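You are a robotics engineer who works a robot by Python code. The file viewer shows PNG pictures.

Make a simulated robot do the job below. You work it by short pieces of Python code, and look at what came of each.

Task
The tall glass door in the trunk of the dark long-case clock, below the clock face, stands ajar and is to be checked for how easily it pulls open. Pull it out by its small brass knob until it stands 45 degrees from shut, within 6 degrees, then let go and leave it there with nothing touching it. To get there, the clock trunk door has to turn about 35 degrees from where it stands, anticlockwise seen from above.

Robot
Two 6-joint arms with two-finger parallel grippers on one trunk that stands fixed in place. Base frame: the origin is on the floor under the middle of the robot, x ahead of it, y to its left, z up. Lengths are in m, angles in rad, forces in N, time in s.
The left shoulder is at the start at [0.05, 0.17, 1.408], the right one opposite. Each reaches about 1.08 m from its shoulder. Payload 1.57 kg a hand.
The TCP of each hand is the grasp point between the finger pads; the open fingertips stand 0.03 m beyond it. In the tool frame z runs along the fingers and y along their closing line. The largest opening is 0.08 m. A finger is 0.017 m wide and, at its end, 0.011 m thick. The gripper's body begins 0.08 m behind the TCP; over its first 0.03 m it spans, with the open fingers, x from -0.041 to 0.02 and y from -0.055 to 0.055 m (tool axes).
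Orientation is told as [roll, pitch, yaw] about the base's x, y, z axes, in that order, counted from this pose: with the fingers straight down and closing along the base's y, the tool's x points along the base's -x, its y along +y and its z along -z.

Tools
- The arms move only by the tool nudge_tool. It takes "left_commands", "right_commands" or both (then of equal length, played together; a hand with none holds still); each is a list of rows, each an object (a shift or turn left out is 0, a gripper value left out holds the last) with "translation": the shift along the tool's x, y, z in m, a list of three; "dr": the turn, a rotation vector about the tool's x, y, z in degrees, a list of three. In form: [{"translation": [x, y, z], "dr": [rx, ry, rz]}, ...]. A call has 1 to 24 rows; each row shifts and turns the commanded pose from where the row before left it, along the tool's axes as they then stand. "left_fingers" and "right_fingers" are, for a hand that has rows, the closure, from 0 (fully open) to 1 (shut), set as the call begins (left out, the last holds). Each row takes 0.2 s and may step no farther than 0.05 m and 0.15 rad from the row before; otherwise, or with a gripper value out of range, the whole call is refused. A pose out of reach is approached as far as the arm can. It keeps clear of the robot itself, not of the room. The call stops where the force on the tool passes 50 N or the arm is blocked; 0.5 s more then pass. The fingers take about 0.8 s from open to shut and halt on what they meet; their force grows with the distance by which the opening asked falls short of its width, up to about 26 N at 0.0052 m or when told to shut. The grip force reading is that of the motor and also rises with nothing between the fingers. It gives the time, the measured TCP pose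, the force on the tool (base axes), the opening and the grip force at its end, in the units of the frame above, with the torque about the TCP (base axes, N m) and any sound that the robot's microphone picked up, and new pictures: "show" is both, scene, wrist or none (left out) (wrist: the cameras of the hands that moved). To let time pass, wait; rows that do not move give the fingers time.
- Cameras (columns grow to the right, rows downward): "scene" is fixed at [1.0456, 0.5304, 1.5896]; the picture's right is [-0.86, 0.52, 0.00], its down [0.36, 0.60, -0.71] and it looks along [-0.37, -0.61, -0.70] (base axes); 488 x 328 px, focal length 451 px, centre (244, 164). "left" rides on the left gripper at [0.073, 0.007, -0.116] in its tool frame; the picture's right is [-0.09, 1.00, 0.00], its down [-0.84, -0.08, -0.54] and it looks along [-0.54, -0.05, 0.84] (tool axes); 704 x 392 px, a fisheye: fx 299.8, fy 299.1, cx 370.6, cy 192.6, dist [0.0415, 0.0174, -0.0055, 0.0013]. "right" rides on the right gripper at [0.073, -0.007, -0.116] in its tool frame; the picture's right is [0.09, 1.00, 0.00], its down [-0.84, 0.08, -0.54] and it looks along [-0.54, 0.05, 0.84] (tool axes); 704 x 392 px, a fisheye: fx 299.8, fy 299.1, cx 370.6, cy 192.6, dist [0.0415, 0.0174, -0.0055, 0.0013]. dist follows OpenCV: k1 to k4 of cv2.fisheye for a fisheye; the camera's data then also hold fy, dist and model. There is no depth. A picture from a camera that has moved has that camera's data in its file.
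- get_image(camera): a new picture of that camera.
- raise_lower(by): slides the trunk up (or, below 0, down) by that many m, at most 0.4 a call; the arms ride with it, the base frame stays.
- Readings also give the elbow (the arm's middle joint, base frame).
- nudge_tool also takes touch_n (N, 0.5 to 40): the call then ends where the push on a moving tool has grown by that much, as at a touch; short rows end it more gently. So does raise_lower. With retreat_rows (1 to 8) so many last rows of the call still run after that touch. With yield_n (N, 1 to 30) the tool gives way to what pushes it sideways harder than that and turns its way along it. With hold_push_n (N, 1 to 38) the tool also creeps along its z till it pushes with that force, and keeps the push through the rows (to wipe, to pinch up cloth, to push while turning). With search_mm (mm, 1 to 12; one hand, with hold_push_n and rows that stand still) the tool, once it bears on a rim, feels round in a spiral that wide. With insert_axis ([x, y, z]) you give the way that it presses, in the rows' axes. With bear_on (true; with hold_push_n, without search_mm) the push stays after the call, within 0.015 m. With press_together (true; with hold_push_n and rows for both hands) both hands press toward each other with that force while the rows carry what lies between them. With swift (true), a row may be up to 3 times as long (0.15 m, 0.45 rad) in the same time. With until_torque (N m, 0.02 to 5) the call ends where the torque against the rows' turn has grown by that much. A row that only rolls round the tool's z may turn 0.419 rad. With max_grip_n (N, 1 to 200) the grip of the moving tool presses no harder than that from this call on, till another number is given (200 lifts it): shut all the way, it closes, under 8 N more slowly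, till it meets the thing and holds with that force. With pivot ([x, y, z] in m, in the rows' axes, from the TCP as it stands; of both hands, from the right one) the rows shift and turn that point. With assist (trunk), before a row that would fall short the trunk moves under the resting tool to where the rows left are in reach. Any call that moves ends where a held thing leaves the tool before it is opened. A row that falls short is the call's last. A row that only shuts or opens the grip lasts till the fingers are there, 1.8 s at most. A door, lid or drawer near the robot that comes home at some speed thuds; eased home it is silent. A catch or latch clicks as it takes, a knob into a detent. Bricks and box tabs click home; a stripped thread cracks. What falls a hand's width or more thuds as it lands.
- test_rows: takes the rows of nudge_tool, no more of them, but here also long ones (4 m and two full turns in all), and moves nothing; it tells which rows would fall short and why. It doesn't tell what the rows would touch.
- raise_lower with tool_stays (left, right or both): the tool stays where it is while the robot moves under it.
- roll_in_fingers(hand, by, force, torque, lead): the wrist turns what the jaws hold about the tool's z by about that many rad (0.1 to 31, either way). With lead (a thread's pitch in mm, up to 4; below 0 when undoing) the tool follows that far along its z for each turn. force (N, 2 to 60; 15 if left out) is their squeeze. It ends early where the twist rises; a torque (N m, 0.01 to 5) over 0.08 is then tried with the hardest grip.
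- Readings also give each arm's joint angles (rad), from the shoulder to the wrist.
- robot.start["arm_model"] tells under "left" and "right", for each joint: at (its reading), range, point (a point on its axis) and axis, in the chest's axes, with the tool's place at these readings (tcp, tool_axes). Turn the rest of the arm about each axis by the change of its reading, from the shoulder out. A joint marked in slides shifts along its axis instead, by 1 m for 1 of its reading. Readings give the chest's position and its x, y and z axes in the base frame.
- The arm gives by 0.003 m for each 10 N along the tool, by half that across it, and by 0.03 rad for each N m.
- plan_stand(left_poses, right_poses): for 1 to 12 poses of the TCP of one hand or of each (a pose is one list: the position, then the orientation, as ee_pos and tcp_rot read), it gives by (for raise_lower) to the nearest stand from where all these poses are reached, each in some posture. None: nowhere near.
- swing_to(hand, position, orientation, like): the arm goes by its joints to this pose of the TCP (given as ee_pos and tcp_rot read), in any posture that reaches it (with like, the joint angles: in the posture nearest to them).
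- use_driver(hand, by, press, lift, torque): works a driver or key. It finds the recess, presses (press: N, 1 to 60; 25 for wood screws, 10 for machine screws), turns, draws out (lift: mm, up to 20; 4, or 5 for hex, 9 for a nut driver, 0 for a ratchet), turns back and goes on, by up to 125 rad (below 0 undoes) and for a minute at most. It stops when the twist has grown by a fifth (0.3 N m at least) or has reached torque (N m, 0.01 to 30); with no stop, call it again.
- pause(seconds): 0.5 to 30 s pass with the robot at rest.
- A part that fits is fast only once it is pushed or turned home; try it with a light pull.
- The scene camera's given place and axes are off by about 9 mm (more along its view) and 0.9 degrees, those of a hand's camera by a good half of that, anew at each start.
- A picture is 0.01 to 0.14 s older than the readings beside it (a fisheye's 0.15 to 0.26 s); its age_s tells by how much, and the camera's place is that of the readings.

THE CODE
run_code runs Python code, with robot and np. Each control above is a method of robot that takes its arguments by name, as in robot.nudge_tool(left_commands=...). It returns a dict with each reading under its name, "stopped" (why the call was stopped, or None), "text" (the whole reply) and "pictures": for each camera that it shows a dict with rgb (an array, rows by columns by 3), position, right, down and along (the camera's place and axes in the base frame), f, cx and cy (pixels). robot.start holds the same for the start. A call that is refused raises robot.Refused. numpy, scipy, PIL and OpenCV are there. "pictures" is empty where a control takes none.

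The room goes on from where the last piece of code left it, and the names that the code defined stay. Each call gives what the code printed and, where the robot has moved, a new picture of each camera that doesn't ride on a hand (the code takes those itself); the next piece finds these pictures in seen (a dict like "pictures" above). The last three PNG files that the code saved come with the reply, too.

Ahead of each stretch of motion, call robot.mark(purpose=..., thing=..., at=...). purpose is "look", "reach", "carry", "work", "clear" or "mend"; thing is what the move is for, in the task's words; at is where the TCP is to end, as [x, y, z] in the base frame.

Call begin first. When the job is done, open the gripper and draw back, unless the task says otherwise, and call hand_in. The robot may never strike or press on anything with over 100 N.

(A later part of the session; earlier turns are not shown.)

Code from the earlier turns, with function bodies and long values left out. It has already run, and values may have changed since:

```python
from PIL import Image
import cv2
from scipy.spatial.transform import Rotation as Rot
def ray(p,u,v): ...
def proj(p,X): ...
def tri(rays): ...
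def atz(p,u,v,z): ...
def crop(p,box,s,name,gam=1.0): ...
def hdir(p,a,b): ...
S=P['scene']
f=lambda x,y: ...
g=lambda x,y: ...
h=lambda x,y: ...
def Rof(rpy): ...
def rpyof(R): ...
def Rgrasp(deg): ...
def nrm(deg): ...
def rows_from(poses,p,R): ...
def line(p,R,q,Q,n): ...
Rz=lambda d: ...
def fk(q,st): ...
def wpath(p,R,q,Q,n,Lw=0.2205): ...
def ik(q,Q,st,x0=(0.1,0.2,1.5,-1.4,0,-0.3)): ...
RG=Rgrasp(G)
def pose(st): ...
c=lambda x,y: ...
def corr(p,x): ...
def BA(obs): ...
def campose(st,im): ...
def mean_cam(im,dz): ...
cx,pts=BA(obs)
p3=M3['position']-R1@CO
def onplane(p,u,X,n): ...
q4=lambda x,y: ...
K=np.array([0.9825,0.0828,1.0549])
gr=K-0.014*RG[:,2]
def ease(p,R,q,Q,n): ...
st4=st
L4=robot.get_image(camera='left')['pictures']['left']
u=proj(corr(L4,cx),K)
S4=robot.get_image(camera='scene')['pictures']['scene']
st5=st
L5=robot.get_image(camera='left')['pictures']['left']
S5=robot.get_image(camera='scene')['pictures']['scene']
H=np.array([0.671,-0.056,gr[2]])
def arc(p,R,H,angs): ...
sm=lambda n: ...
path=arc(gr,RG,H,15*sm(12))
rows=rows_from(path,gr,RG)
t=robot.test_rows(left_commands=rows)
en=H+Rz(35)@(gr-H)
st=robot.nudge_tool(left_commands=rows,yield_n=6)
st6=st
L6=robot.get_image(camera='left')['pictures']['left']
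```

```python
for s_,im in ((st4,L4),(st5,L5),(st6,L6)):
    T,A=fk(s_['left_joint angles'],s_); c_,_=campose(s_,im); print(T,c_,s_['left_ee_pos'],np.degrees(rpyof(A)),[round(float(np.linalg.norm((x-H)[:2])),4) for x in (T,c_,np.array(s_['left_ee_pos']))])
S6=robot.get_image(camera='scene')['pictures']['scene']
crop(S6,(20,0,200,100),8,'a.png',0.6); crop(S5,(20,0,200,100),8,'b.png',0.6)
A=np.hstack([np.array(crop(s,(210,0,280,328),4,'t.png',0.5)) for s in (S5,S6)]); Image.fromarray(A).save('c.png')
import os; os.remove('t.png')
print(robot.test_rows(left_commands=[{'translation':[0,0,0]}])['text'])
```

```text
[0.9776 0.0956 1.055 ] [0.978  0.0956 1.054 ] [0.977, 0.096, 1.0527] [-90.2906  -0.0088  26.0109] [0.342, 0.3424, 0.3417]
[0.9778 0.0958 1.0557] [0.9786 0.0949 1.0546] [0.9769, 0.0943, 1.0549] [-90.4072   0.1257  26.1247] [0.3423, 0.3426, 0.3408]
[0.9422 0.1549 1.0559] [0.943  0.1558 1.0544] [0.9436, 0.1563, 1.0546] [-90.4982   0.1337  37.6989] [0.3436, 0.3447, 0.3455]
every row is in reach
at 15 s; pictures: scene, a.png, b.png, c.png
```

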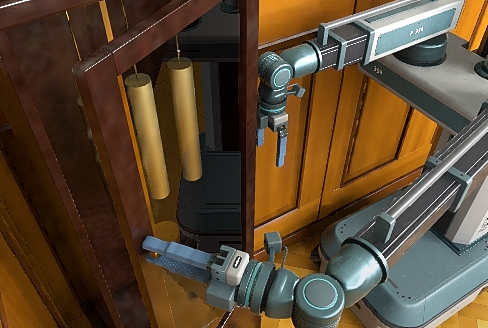

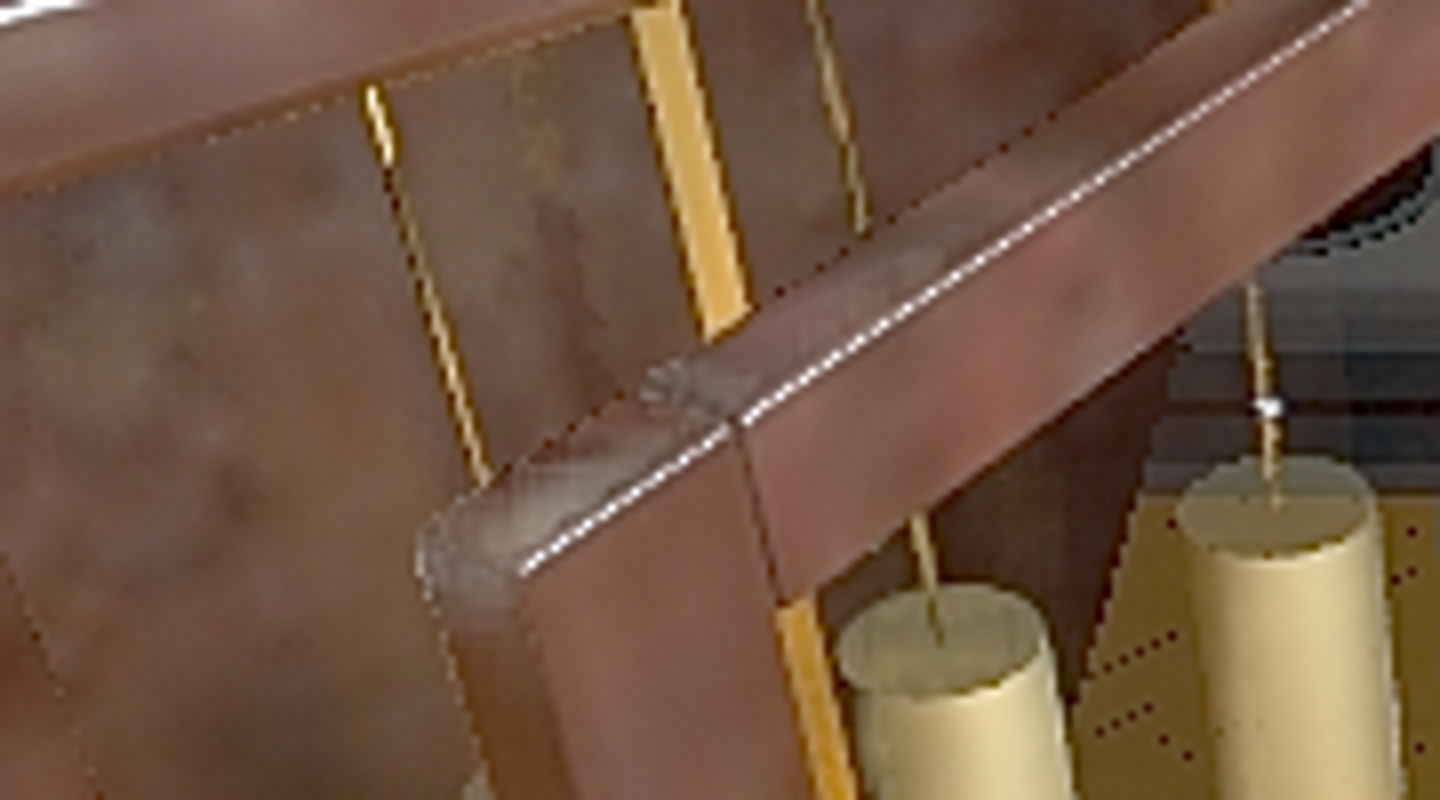

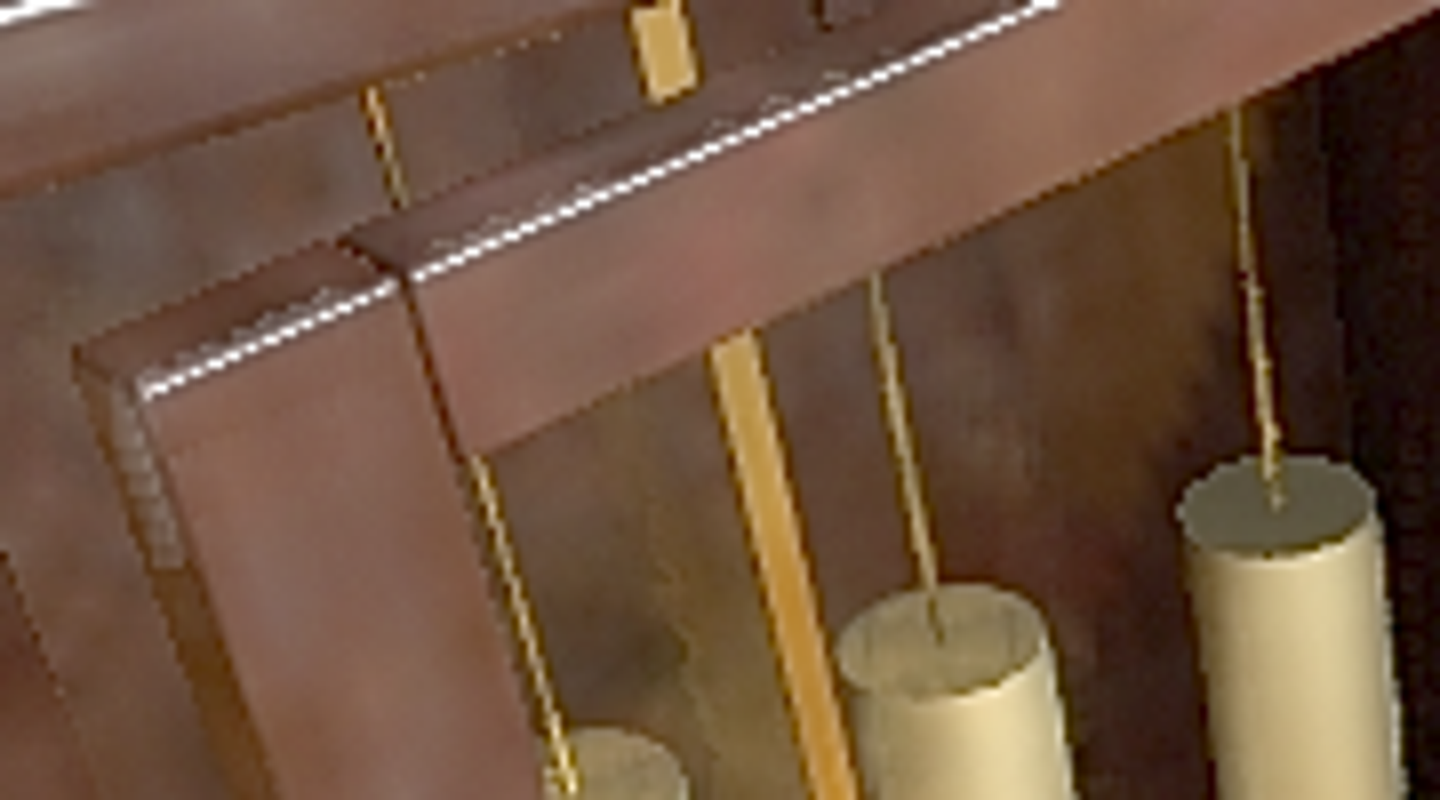

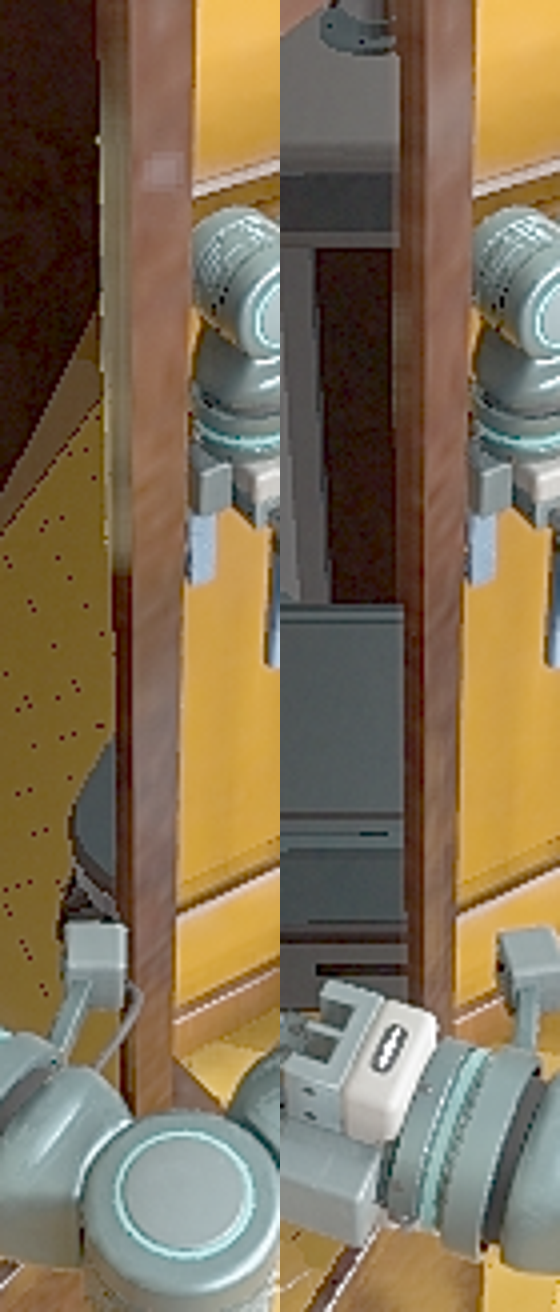

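```python
e8=lambda x,y:(20+x/8-.5,y/8-.5)
a0=hdir(S5,e8(143,393),e8(1050,2)); a1=hdir(S6,e8(523,574),e8(1362,2)); print(a0,a1,a1-a0)
for z in (1.35,1.3546,1.36):
    A0=atz(S,*e8(404,281),z);A1=atz(S,*e8(735,427),z); M=Rz(a1-a0)[:2,:2]
    hh=np.linalg.solve(np.eye(2)-M,A1[:2]-M@A0[:2]); print(z,A0,hh,'hinge in front of face by',(hh-A0[:2])@nrm(a0)[:2])
def edge(p):
    a=p['rgb'][:,:,0].astype(float); out=[]
    for v in list(range(2,35))+list(range(150,210)):
        r=a[v,248:262]; lo=r[:3].mean(); hi=r[-2:].mean(); out.append(np.sum(1-np.clip((r-lo)/(hi-lo),0,1)))
    return np.array(out)
print('edge shift px',np.median(edge(S6)-edge(S5)),np.mean(edge(S6)-edge(S5)))
```

```text
17.471461011677057 29.4088770917346 11.937416080057542
1.35 [0.9776 0.0588 1.35  ] [ 0.6856 -0.0331] hinge in front of face by 6.270446253064863e-05
1.3546 [0.9789 0.0678 1.3546] [ 0.6925 -0.0222] hinge in front of face by 6.150062059561375e-05
1.36 [0.9804 0.0785 1.36  ] [ 0.7006 -0.0095] hinge in front of face by 6.008741484558249e-05
edge shift px 0.024843205574913263 0.01942181175840927
at 15 s; pictures: none, as the robot has not moved
```

```python
p6=np.array([0.9428,0.1556,1.055]); R6=Rgrasp(37.7); H=np.array([0.670,-0.0485,1.055])
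s=sm(16); path=arc(p6,R6,H,23.1*s)
path=[(q+min(1,4*k)*(0.0006*(q-H)/np.linalg.norm(q-H)+np.array([0,0,0.0006])),Q) for (q,Q),k in zip(path,s)]
rows=rows_from(path,p6,R6)
t=robot.test_rows(left_commands=rows); print(t['text']); assert 'short' not in t['text']
robot.mark(purpose='work',thing='clock trunk door, by its small brass knob',at=[float(x) for x in path[-1][0]])
st=robot.nudge_tool(left_commands=rows); print(st['text']); st7=st
print('planned',path[-1][0],rpyof(path[-1][1]))
L7=robot.get_image(camera='left')['pictures']['left']; crop(L7,(0,0,704,392),2,'a.png',0.7)
S7=robot.get_image(camera='scene')['pictures']['scene']; crop(S7,(0,0,488,328),3,'b.png',0.7)
```

```text
left hand would fall short: row 14 (row 14: the arm can't take that pose from this posture; short by 0.008 m and 0.017 rad; no clear posture reaches the last pose from here; with assist the robot looks for a place from which the rows are in reach)
Traceback (most recent call last):
  File "code16", line 5, in <module>
    t=robot.test_rows(left_commands=rows); print(t['text']); assert 'short' not in t['text']
                                                                    ^^^^^^^^^^^^^^^^^^^^^^^^
AssertionError
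at 15 s; pictures: scene
```

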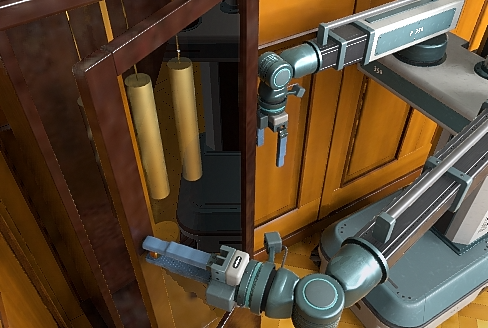

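```python
for d in (-0.02,-0.014,-0.01,-0.008,-0.006,-0.004,-0.002,0.002,0.004,0.006,0.008,0.01,0.014,0.02,0.025,0.03):
    print(d,robot.test_rows(left_commands=[{'translation':[0,d,0]}])['text'][:230])
for d in (-6,-4,-3,-2,-1,1,2,3,4,6):
    print('rx',d,robot.test_rows(left_commands=[{'dr':[d,0,0]}])['text'][:200])
print(robot.test_rows(left_commands=[{'translation':[0,0,0]}]*16)['text'])
```

```text
-0.02 left hand would fall short: row 1 (row 1: the arm can't take that pose from this posture; short by 0.022 m and 0.0 rad; no clear posture reaches the last pose from here; with assist the robot looks for a place from which the rows 
-0.014 left hand would fall short: row 1 (row 1: the arm can't take that pose from this posture; short by 0.016 m and 0.0 rad; no clear posture reaches the last pose from here; with assist the robot looks for a place from which the rows 
-0.01 left hand would fall short: row 1 (row 1: the arm can't take that pose from this posture; short by 0.012 m and 0.0 rad; no clear posture reaches the last pose from here; with assist the robot looks for a place from which the rows 
-0.008 left hand would fall short: row 1 (row 1: the arm can't take that pose from this posture; short by 0.01 m and 0.0 rad; no clear posture reaches the last pose from here; with assist the robot looks for a place from which the rows a
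-0.006 left hand would fall short: row 1 (row 1: the arm can't take that pose from this posture; short by 0.008 m and 0.0 rad; no clear posture reaches the last pose from here; with assist the robot looks for a place from which the rows 
-0.004 left hand would fall short: row 1 (row 1: the arm can't take that pose from this posture; short by 0.006 m and 0.0 rad; no clear posture reaches the last pose from here; with assist the robot looks for a place from which the rows 
-0.002 left hand would fall short: row 1 (row 1: the arm can't take that pose from this posture; short by 0.004 m and 0.0 rad; no clear posture reaches the last pose from here; with assist the robot looks for a place from which the rows 
0.002 every row is in reach
0.004 every row is in reach
0.006 every row is in reach
0.008 left hand would fall short: row 1 (row 1: the arm can't take that pose from this posture; short by 0.005 m and 0.0 rad; no clear posture reaches the last pose from here; with assist the robot looks for a place from which the rows 
0.01 left hand would fall short: row 1 (row 1: the arm can't take that pose from this posture; short by 0.007 m and 0.0 rad; no clear posture reaches the last pose from here; with assist the robot looks for a place from which the rows 
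0.014 left hand would fall short: row 1 (row 1: the arm can't take that pose from this posture; short by 0.011 m and 0.0 rad; no clear posture reaches the last pose from here; with assist the robot looks for a place from which the rows 
0.02 left hand would fall short: row 1 (row 1: the arm can't take that pose from this posture; short by 0.017 m and 0.0 rad; no clear posture reaches the last pose from here; with assist the robot looks for a place from which the rows 
0.025 left hand would fall short: row 1 (row 1: the arm can't take that pose from this posture; short by 0.022 m and 0.0 rad; no clear posture reaches the last pose from here; with assist the robot looks for a place from which the rows 
0.03 left hand would fall short: row 1 (row 1: the arm can't take that pose from this posture; short by 0.027 m and 0.0 rad; no clear posture reaches the last pose from here; with assist the robot looks for a place from which the rows 
rx -6 left hand would fall short: row 1 (row 1: the arm can't take that pose from this posture; short by 0.002 m and 0.105 rad; no clear posture reaches the last pose from here; with assist the robot looks 
rx -4 left hand would fall short: row 1 (row 1: the arm can't take that pose from this posture; short by 0.002 m and 0.07 rad; no clear posture reaches the last pose from here; with assist the robot looks f
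rx -3 left hand would fall short: row 1 (row 1: the arm can't take that pose from this posture; short by 0.002 m and 0.052 rad; no clear posture reaches the last pose from here; with assist the robot looks 
rx -2 every row is in reach
rx -1 every row is in reach
rx 1 every row is in reach
rx 2 every row is in reach
rx 3 every row is in reach
rx 4 left hand would fall short: row 1 (row 1: the arm can't take that pose from this posture; short by 0.001 m and 0.052 rad; no clear posture reaches the last pose from here; with assist the robot looks 
rx 6 left hand would fall short: row 1 (row 1: the arm can't take that pose from this posture; short by 0.001 m and 0.087 rad; no clear posture reaches the last pose from here; with assist the robot looks 
every row is in reach
at 15 s; pictures: scene
```

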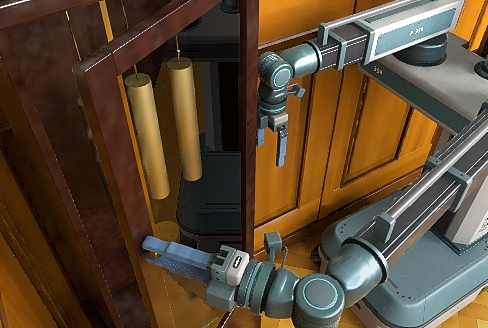

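```python
def mk(dz,n=16,ang=23.1,Rb=R6):
    s=sm(n); path=arc(p6,Rb,H,ang*s)
    path=[(q+min(1,4*k)*0.0006*(q-H)/np.linalg.norm(q-H)+k*np.array([0,0,dz]),Q) for (q,Q),k in zip(path,s)]
    return path,rows_from(path,p6,Rb)
Rm=Rof(st6['left_tcp_rot'])
for nm,Rb in (('level',R6),('meas',Rm)):
    for dz in (0.0003,0,-0.0005,-0.001,-0.002,-0.003,-0.004,-0.005,-0.006):
        print(nm,dz,robot.test_rows(left_commands=mk(dz,Rb=Rb)[1]+[{'translation':[0,0,0]}]*6)['text'][:170])
```

```text
level 0.0003 every row is in reach
level 0 every row is in reach
level -0.0005 every row is in reach
level -0.001 every row is in reach
level -0.002 every row is in reach
level -0.003 every row is in reach
level -0.004 every row is in reach
level -0.005 every row is in reach
level -0.006 every row is in reach
meas 0.0003 left hand would fall short: row 14 (row 14: the arm can't take that pose from this posture; short by 0.008 m and 0.017 rad; no clear posture reaches the last pose from he
meas 0 left hand would fall short: row 14 (row 14: the arm can't take that pose from this posture; short by 0.008 m and 0.017 rad; no clear posture reaches the last pose from he
meas -0.0005 every row is in reach
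meas -0.001 every row is in reach
meas -0.002 every row is in reach
meas -0.003 every row is in reach
meas -0.004 every row is in reach
meas -0.005 every row is in reach
meas -0.006 every row is in reach
at 15 s; pictures: scene
```

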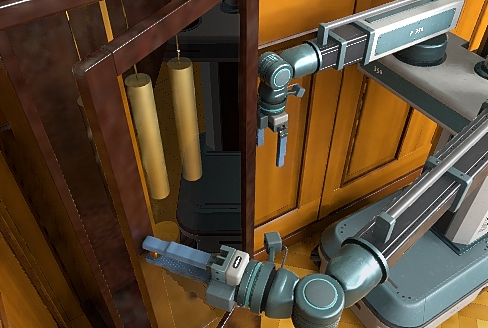

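```python
path,rows=mk(-0.0003)
robot.mark(purpose='work',thing='clock trunk door, by its small brass knob',at=[float(x) for x in path[-1][0]])
st=robot.nudge_tool(left_commands=rows); print(st['text']); st7=st
print('planned',path[-1][0],rpyof(path[-1][1]))
L7=robot.get_image(camera='left')['pictures']['left']; crop(L7,(0,0,704,392),2,'a.png',0.7)
S7=robot.get_image(camera='scene')['pictures']['scene']; crop(S7,(160,0,320,130),8,'b.png',0.6)
```

```text
t: 18.2
left_ee_pos: [0.8433, 0.2497, 1.0535]
left_tcp_rot: [-1.576, 0.006, 1.061]
left_wrist_force: [4.2, 6.8, 9.0]
left_wrist_torque: [-0.21, -0.08, 0.15]
left_opening: 0.0218
left_finger_force: 17.8
left_joint angles: [0.3, 0.0, 0.115, 0.115, 1.58, -0.812, -0.002]
left_elbow: [0.5544, 0.3278, 1.0563]
right_ee_pos: [0.5449, -0.1616, 0.8334]
right_tcp_rot: [-0.001, 0.002, 0.001]
right_wrist_force: [1.0, 0.1, 0.4]
right_wrist_torque: [-0.01, 0.0, -0.04]
right_opening: 0.0798
right_finger_force: 0.0
right_joint angles: [-0.016, 0.0, 0.058, 0.037, 0.0, -1.573, 0.016]
right_elbow: [0.4435, -0.1625, 1.0526]
left joints allow a turn about the tool's z of: [0.0, 0.0]
trunk travel left (down, up): [-0.559, 0.411]
chest position: [0.0014, 0.0007, 1.0534]
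chest axes: [[1.0, 0.0, -0.001], [0.0, 1.0, -0.0007], [0.001, 0.0007, 1.0]]
planned [0.8412 0.2468 1.0547] [-1.5708  0.      1.0612]
at 18 s; pictures: scene, a.png, b.png
```

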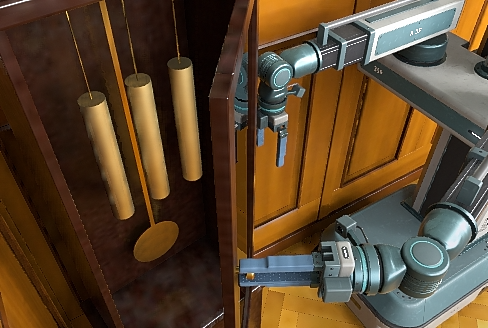

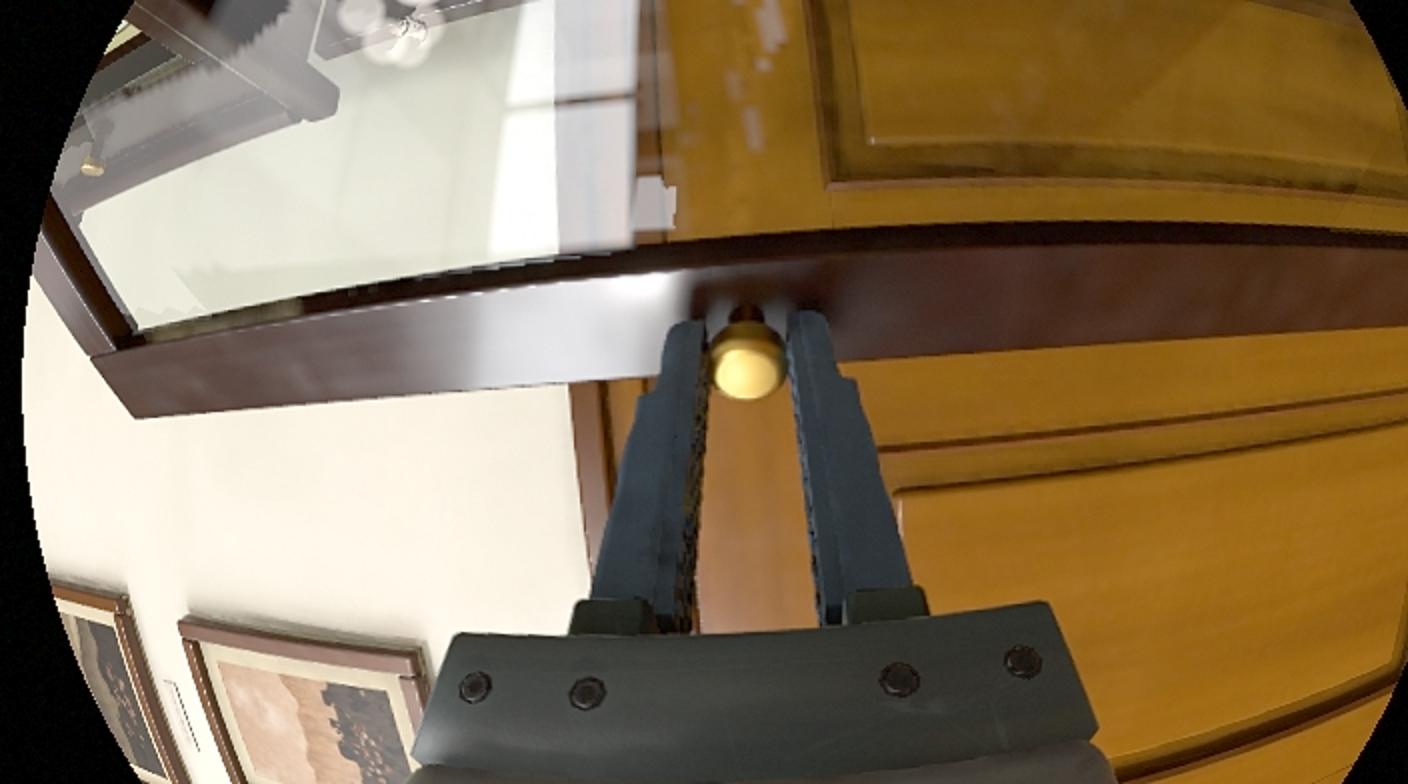

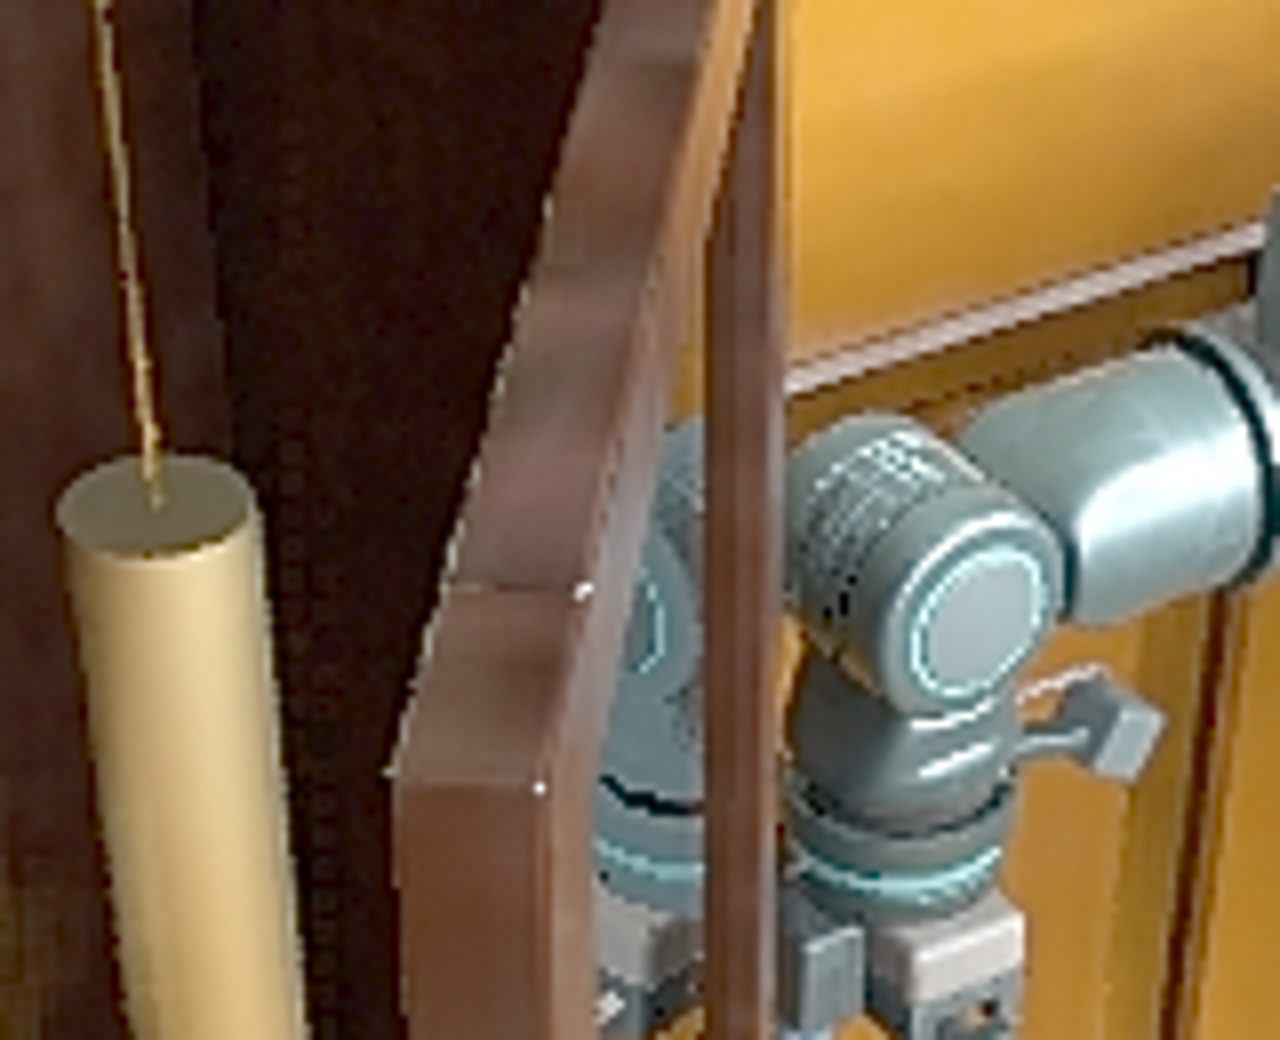

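```python
e9=lambda x,y:(160+x/8-.5,y/8-.5)
a2=hdir(S7,e9(392,772),e9(598,2)); print('door from shut',a2-a0+10.1)
assert abs(a2-a0+10.1-45)<2.5
p7,R7=pose(st7); out=p7-0.10*R7[:,2]
back=[{'translation':[0,0.0001,-0.10*float(d)]} for d in np.diff(np.r_[0,sm(7)])]
t=robot.test_rows(left_commands=back); print(t['text']); assert 'short' not in t['text']
robot.mark(purpose='clear',thing='small brass knob of the clock trunk door',at=[float(x) for x in out])
st=robot.nudge_tool(left_commands=[{'translation':[0,0,0]}],left_fingers=0.0); print(st['left_opening'],st['left_wrist_force'],st['stopped'])
assert st['left_opening']>0.04
st=robot.nudge_tool(left_commands=back); print(st['text']); st8=st
L8=robot.get_image(camera='left')['pictures']['left']; crop(L8,(0,0,704,392),2,'a.png',0.7)
S8=robot.get_image(camera='scene')['pictures']['scene']; crop(S8,(160,0,320,130),8,'b.png',0.6)
```

```text
door from shut 45.60275122563987
every row is in reach
0.0798 [-0.1, 0.1, -0.5] None
t: 22.9
left_ee_pos: [0.7566, 0.2942, 1.0524]
left_tcp_rot: [-1.568, -0.002, 1.053]
left_wrist_force: [0.3, -0.3, -0.2]
left_wrist_torque: [-0.01, 0.06, -0.01]
left_opening: 0.0798
left_finger_force: 0.0
left_joint angles: [0.428, 0.0, 0.082, 0.082, 1.571, -0.944, -0.002]
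left_elbow: [0.4718, 0.3645, 1.053]
right_ee_pos: [0.545, -0.1618, 0.8332]
right_tcp_rot: [-0.001, 0.002, 0.001]
right_wrist_force: [-0.3, -0.6, -0.4]
right_wrist_torque: [-0.02, 0.05, -0.02]
right_opening: 0.0798
right_finger_force: 0.1
right_joint angles: [-0.016, 0.0, 0.058, 0.037, 0.0, -1.573, 0.016]
right_elbow: [0.4435, -0.1625, 1.0526]
left joints allow a turn about the tool's z of: [0.0, 0.0]
trunk travel left (down, up): [-0.559, 0.411]
chest position: [0.0016, 0.0004, 1.0534]
chest axes: [[1.0, 0.0, -0.0011], [0.0, 1.0, -0.0003], [0.0011, 0.0003, 1.0]]
at 23 s; pictures: scene, a.png, b.png
```

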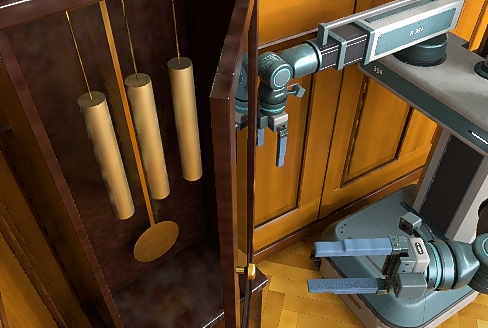

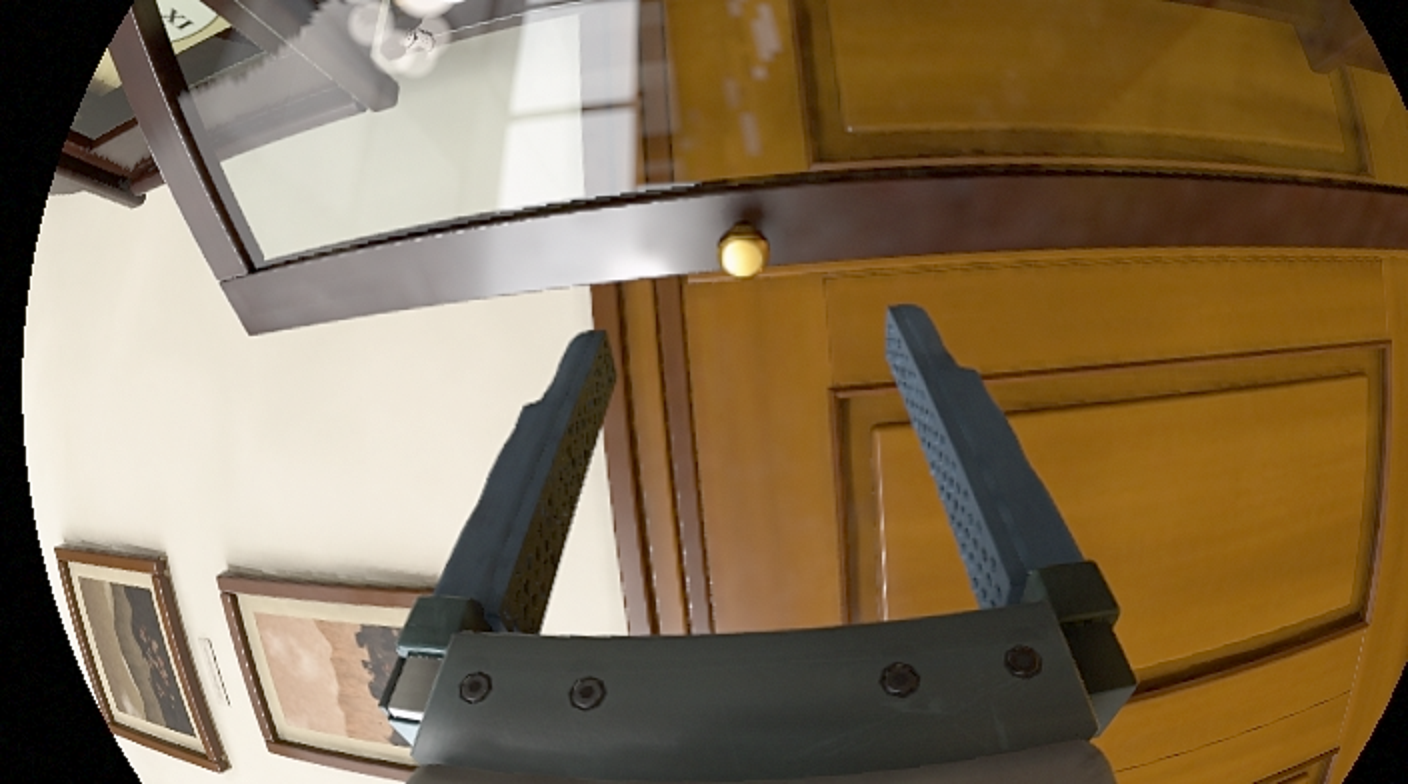

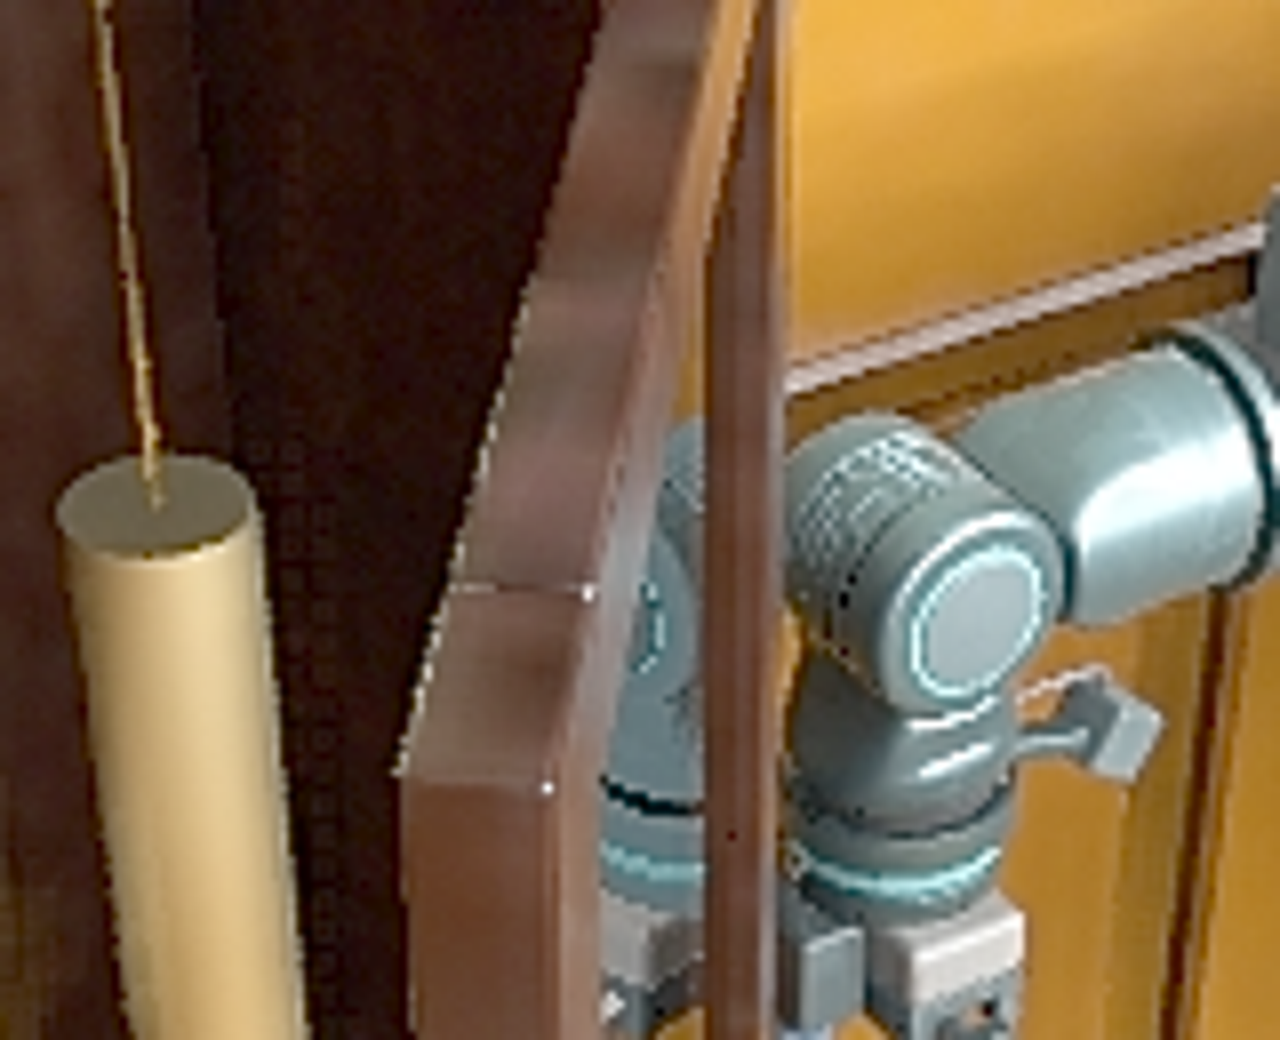

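```python
r=robot.pause(seconds=2); print(r['text'][:300])
S9=robot.get_image(camera='scene')['pictures']['scene']
gA=lambda s:s['rgb'][20:200,200:240].astype(np.float32).mean(2)
print('shift px',cv2.phaseCorrelate(gA(S8),gA(S9)))
print('door from shut',hdir(S9,e9(398,772),e9(600,2))-a0+10.1)
crop(S9,(160,0,320,130),8,'b.png',0.6)
```

```text
t: 24.9
left_ee_pos: [0.7566, 0.2942, 1.0526]
left_tcp_rot: [-1.57, -0.002, 1.053]
left_wrist_force: [-0.4, 0.8, 0.0]
left_mean force: [0.06, -0.25, -0.01]
left_wrist_torque: [0.0, 0.0, 0.03]
left_opening: 0.0798
left_finger_force: 0.1
left_joint angles: [0.428, 0.0, 0.082, 0.082, 1.571, -0.944, -0.
shift px ((-5.725740285811298e-05, -0.04419342886714617), 0.9910638322929541)
door from shut 45.71100620847397
at 25 s; pictures: scene, b.png
```

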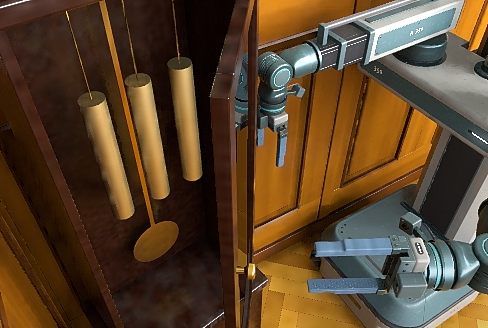

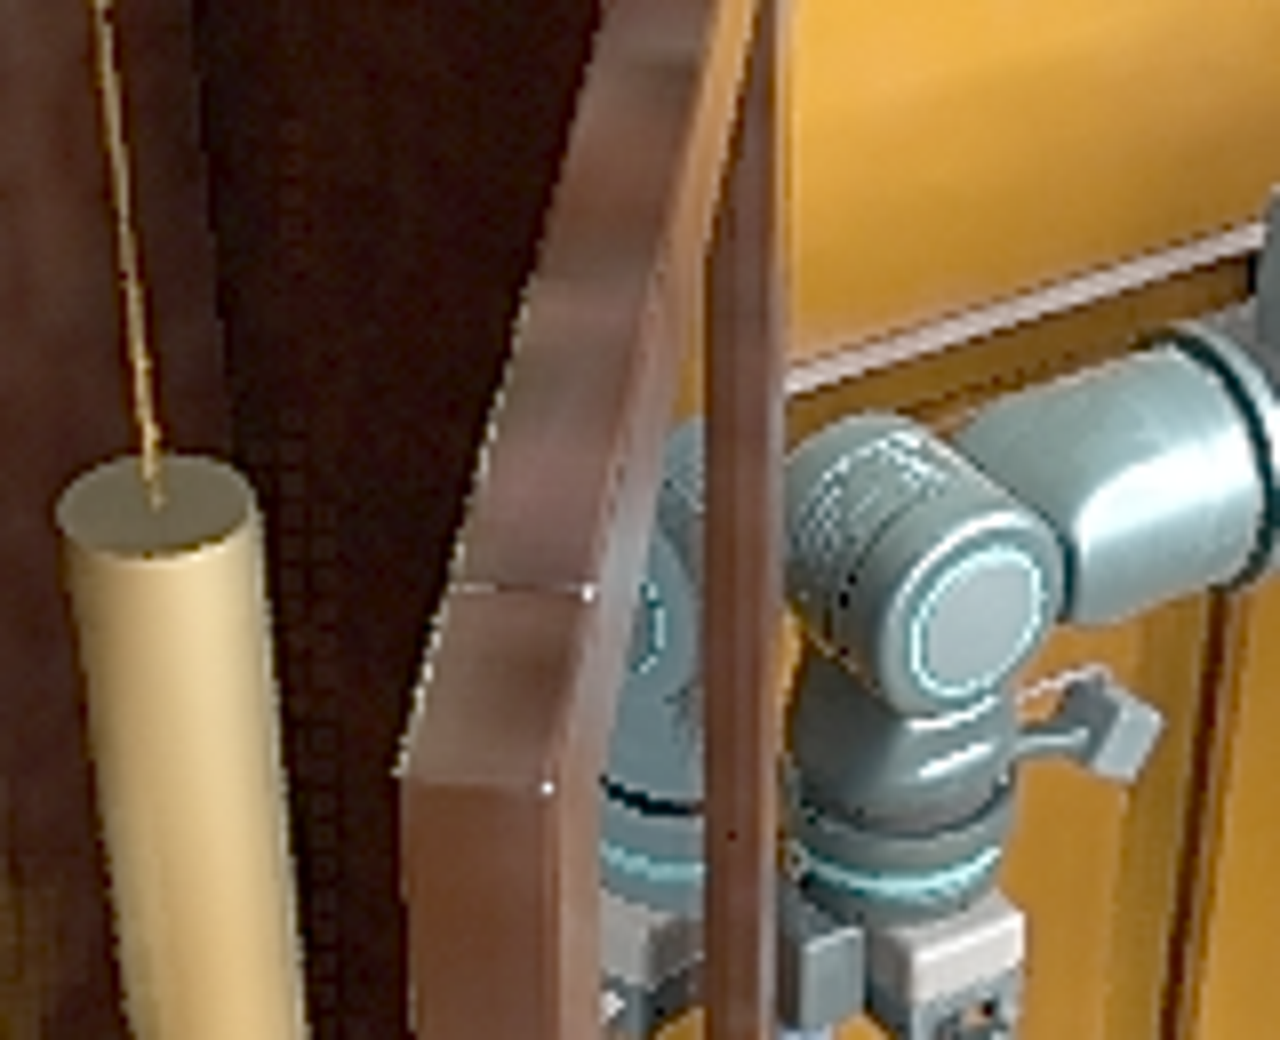

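Request:
hand_in()

```text
Handed in.
```

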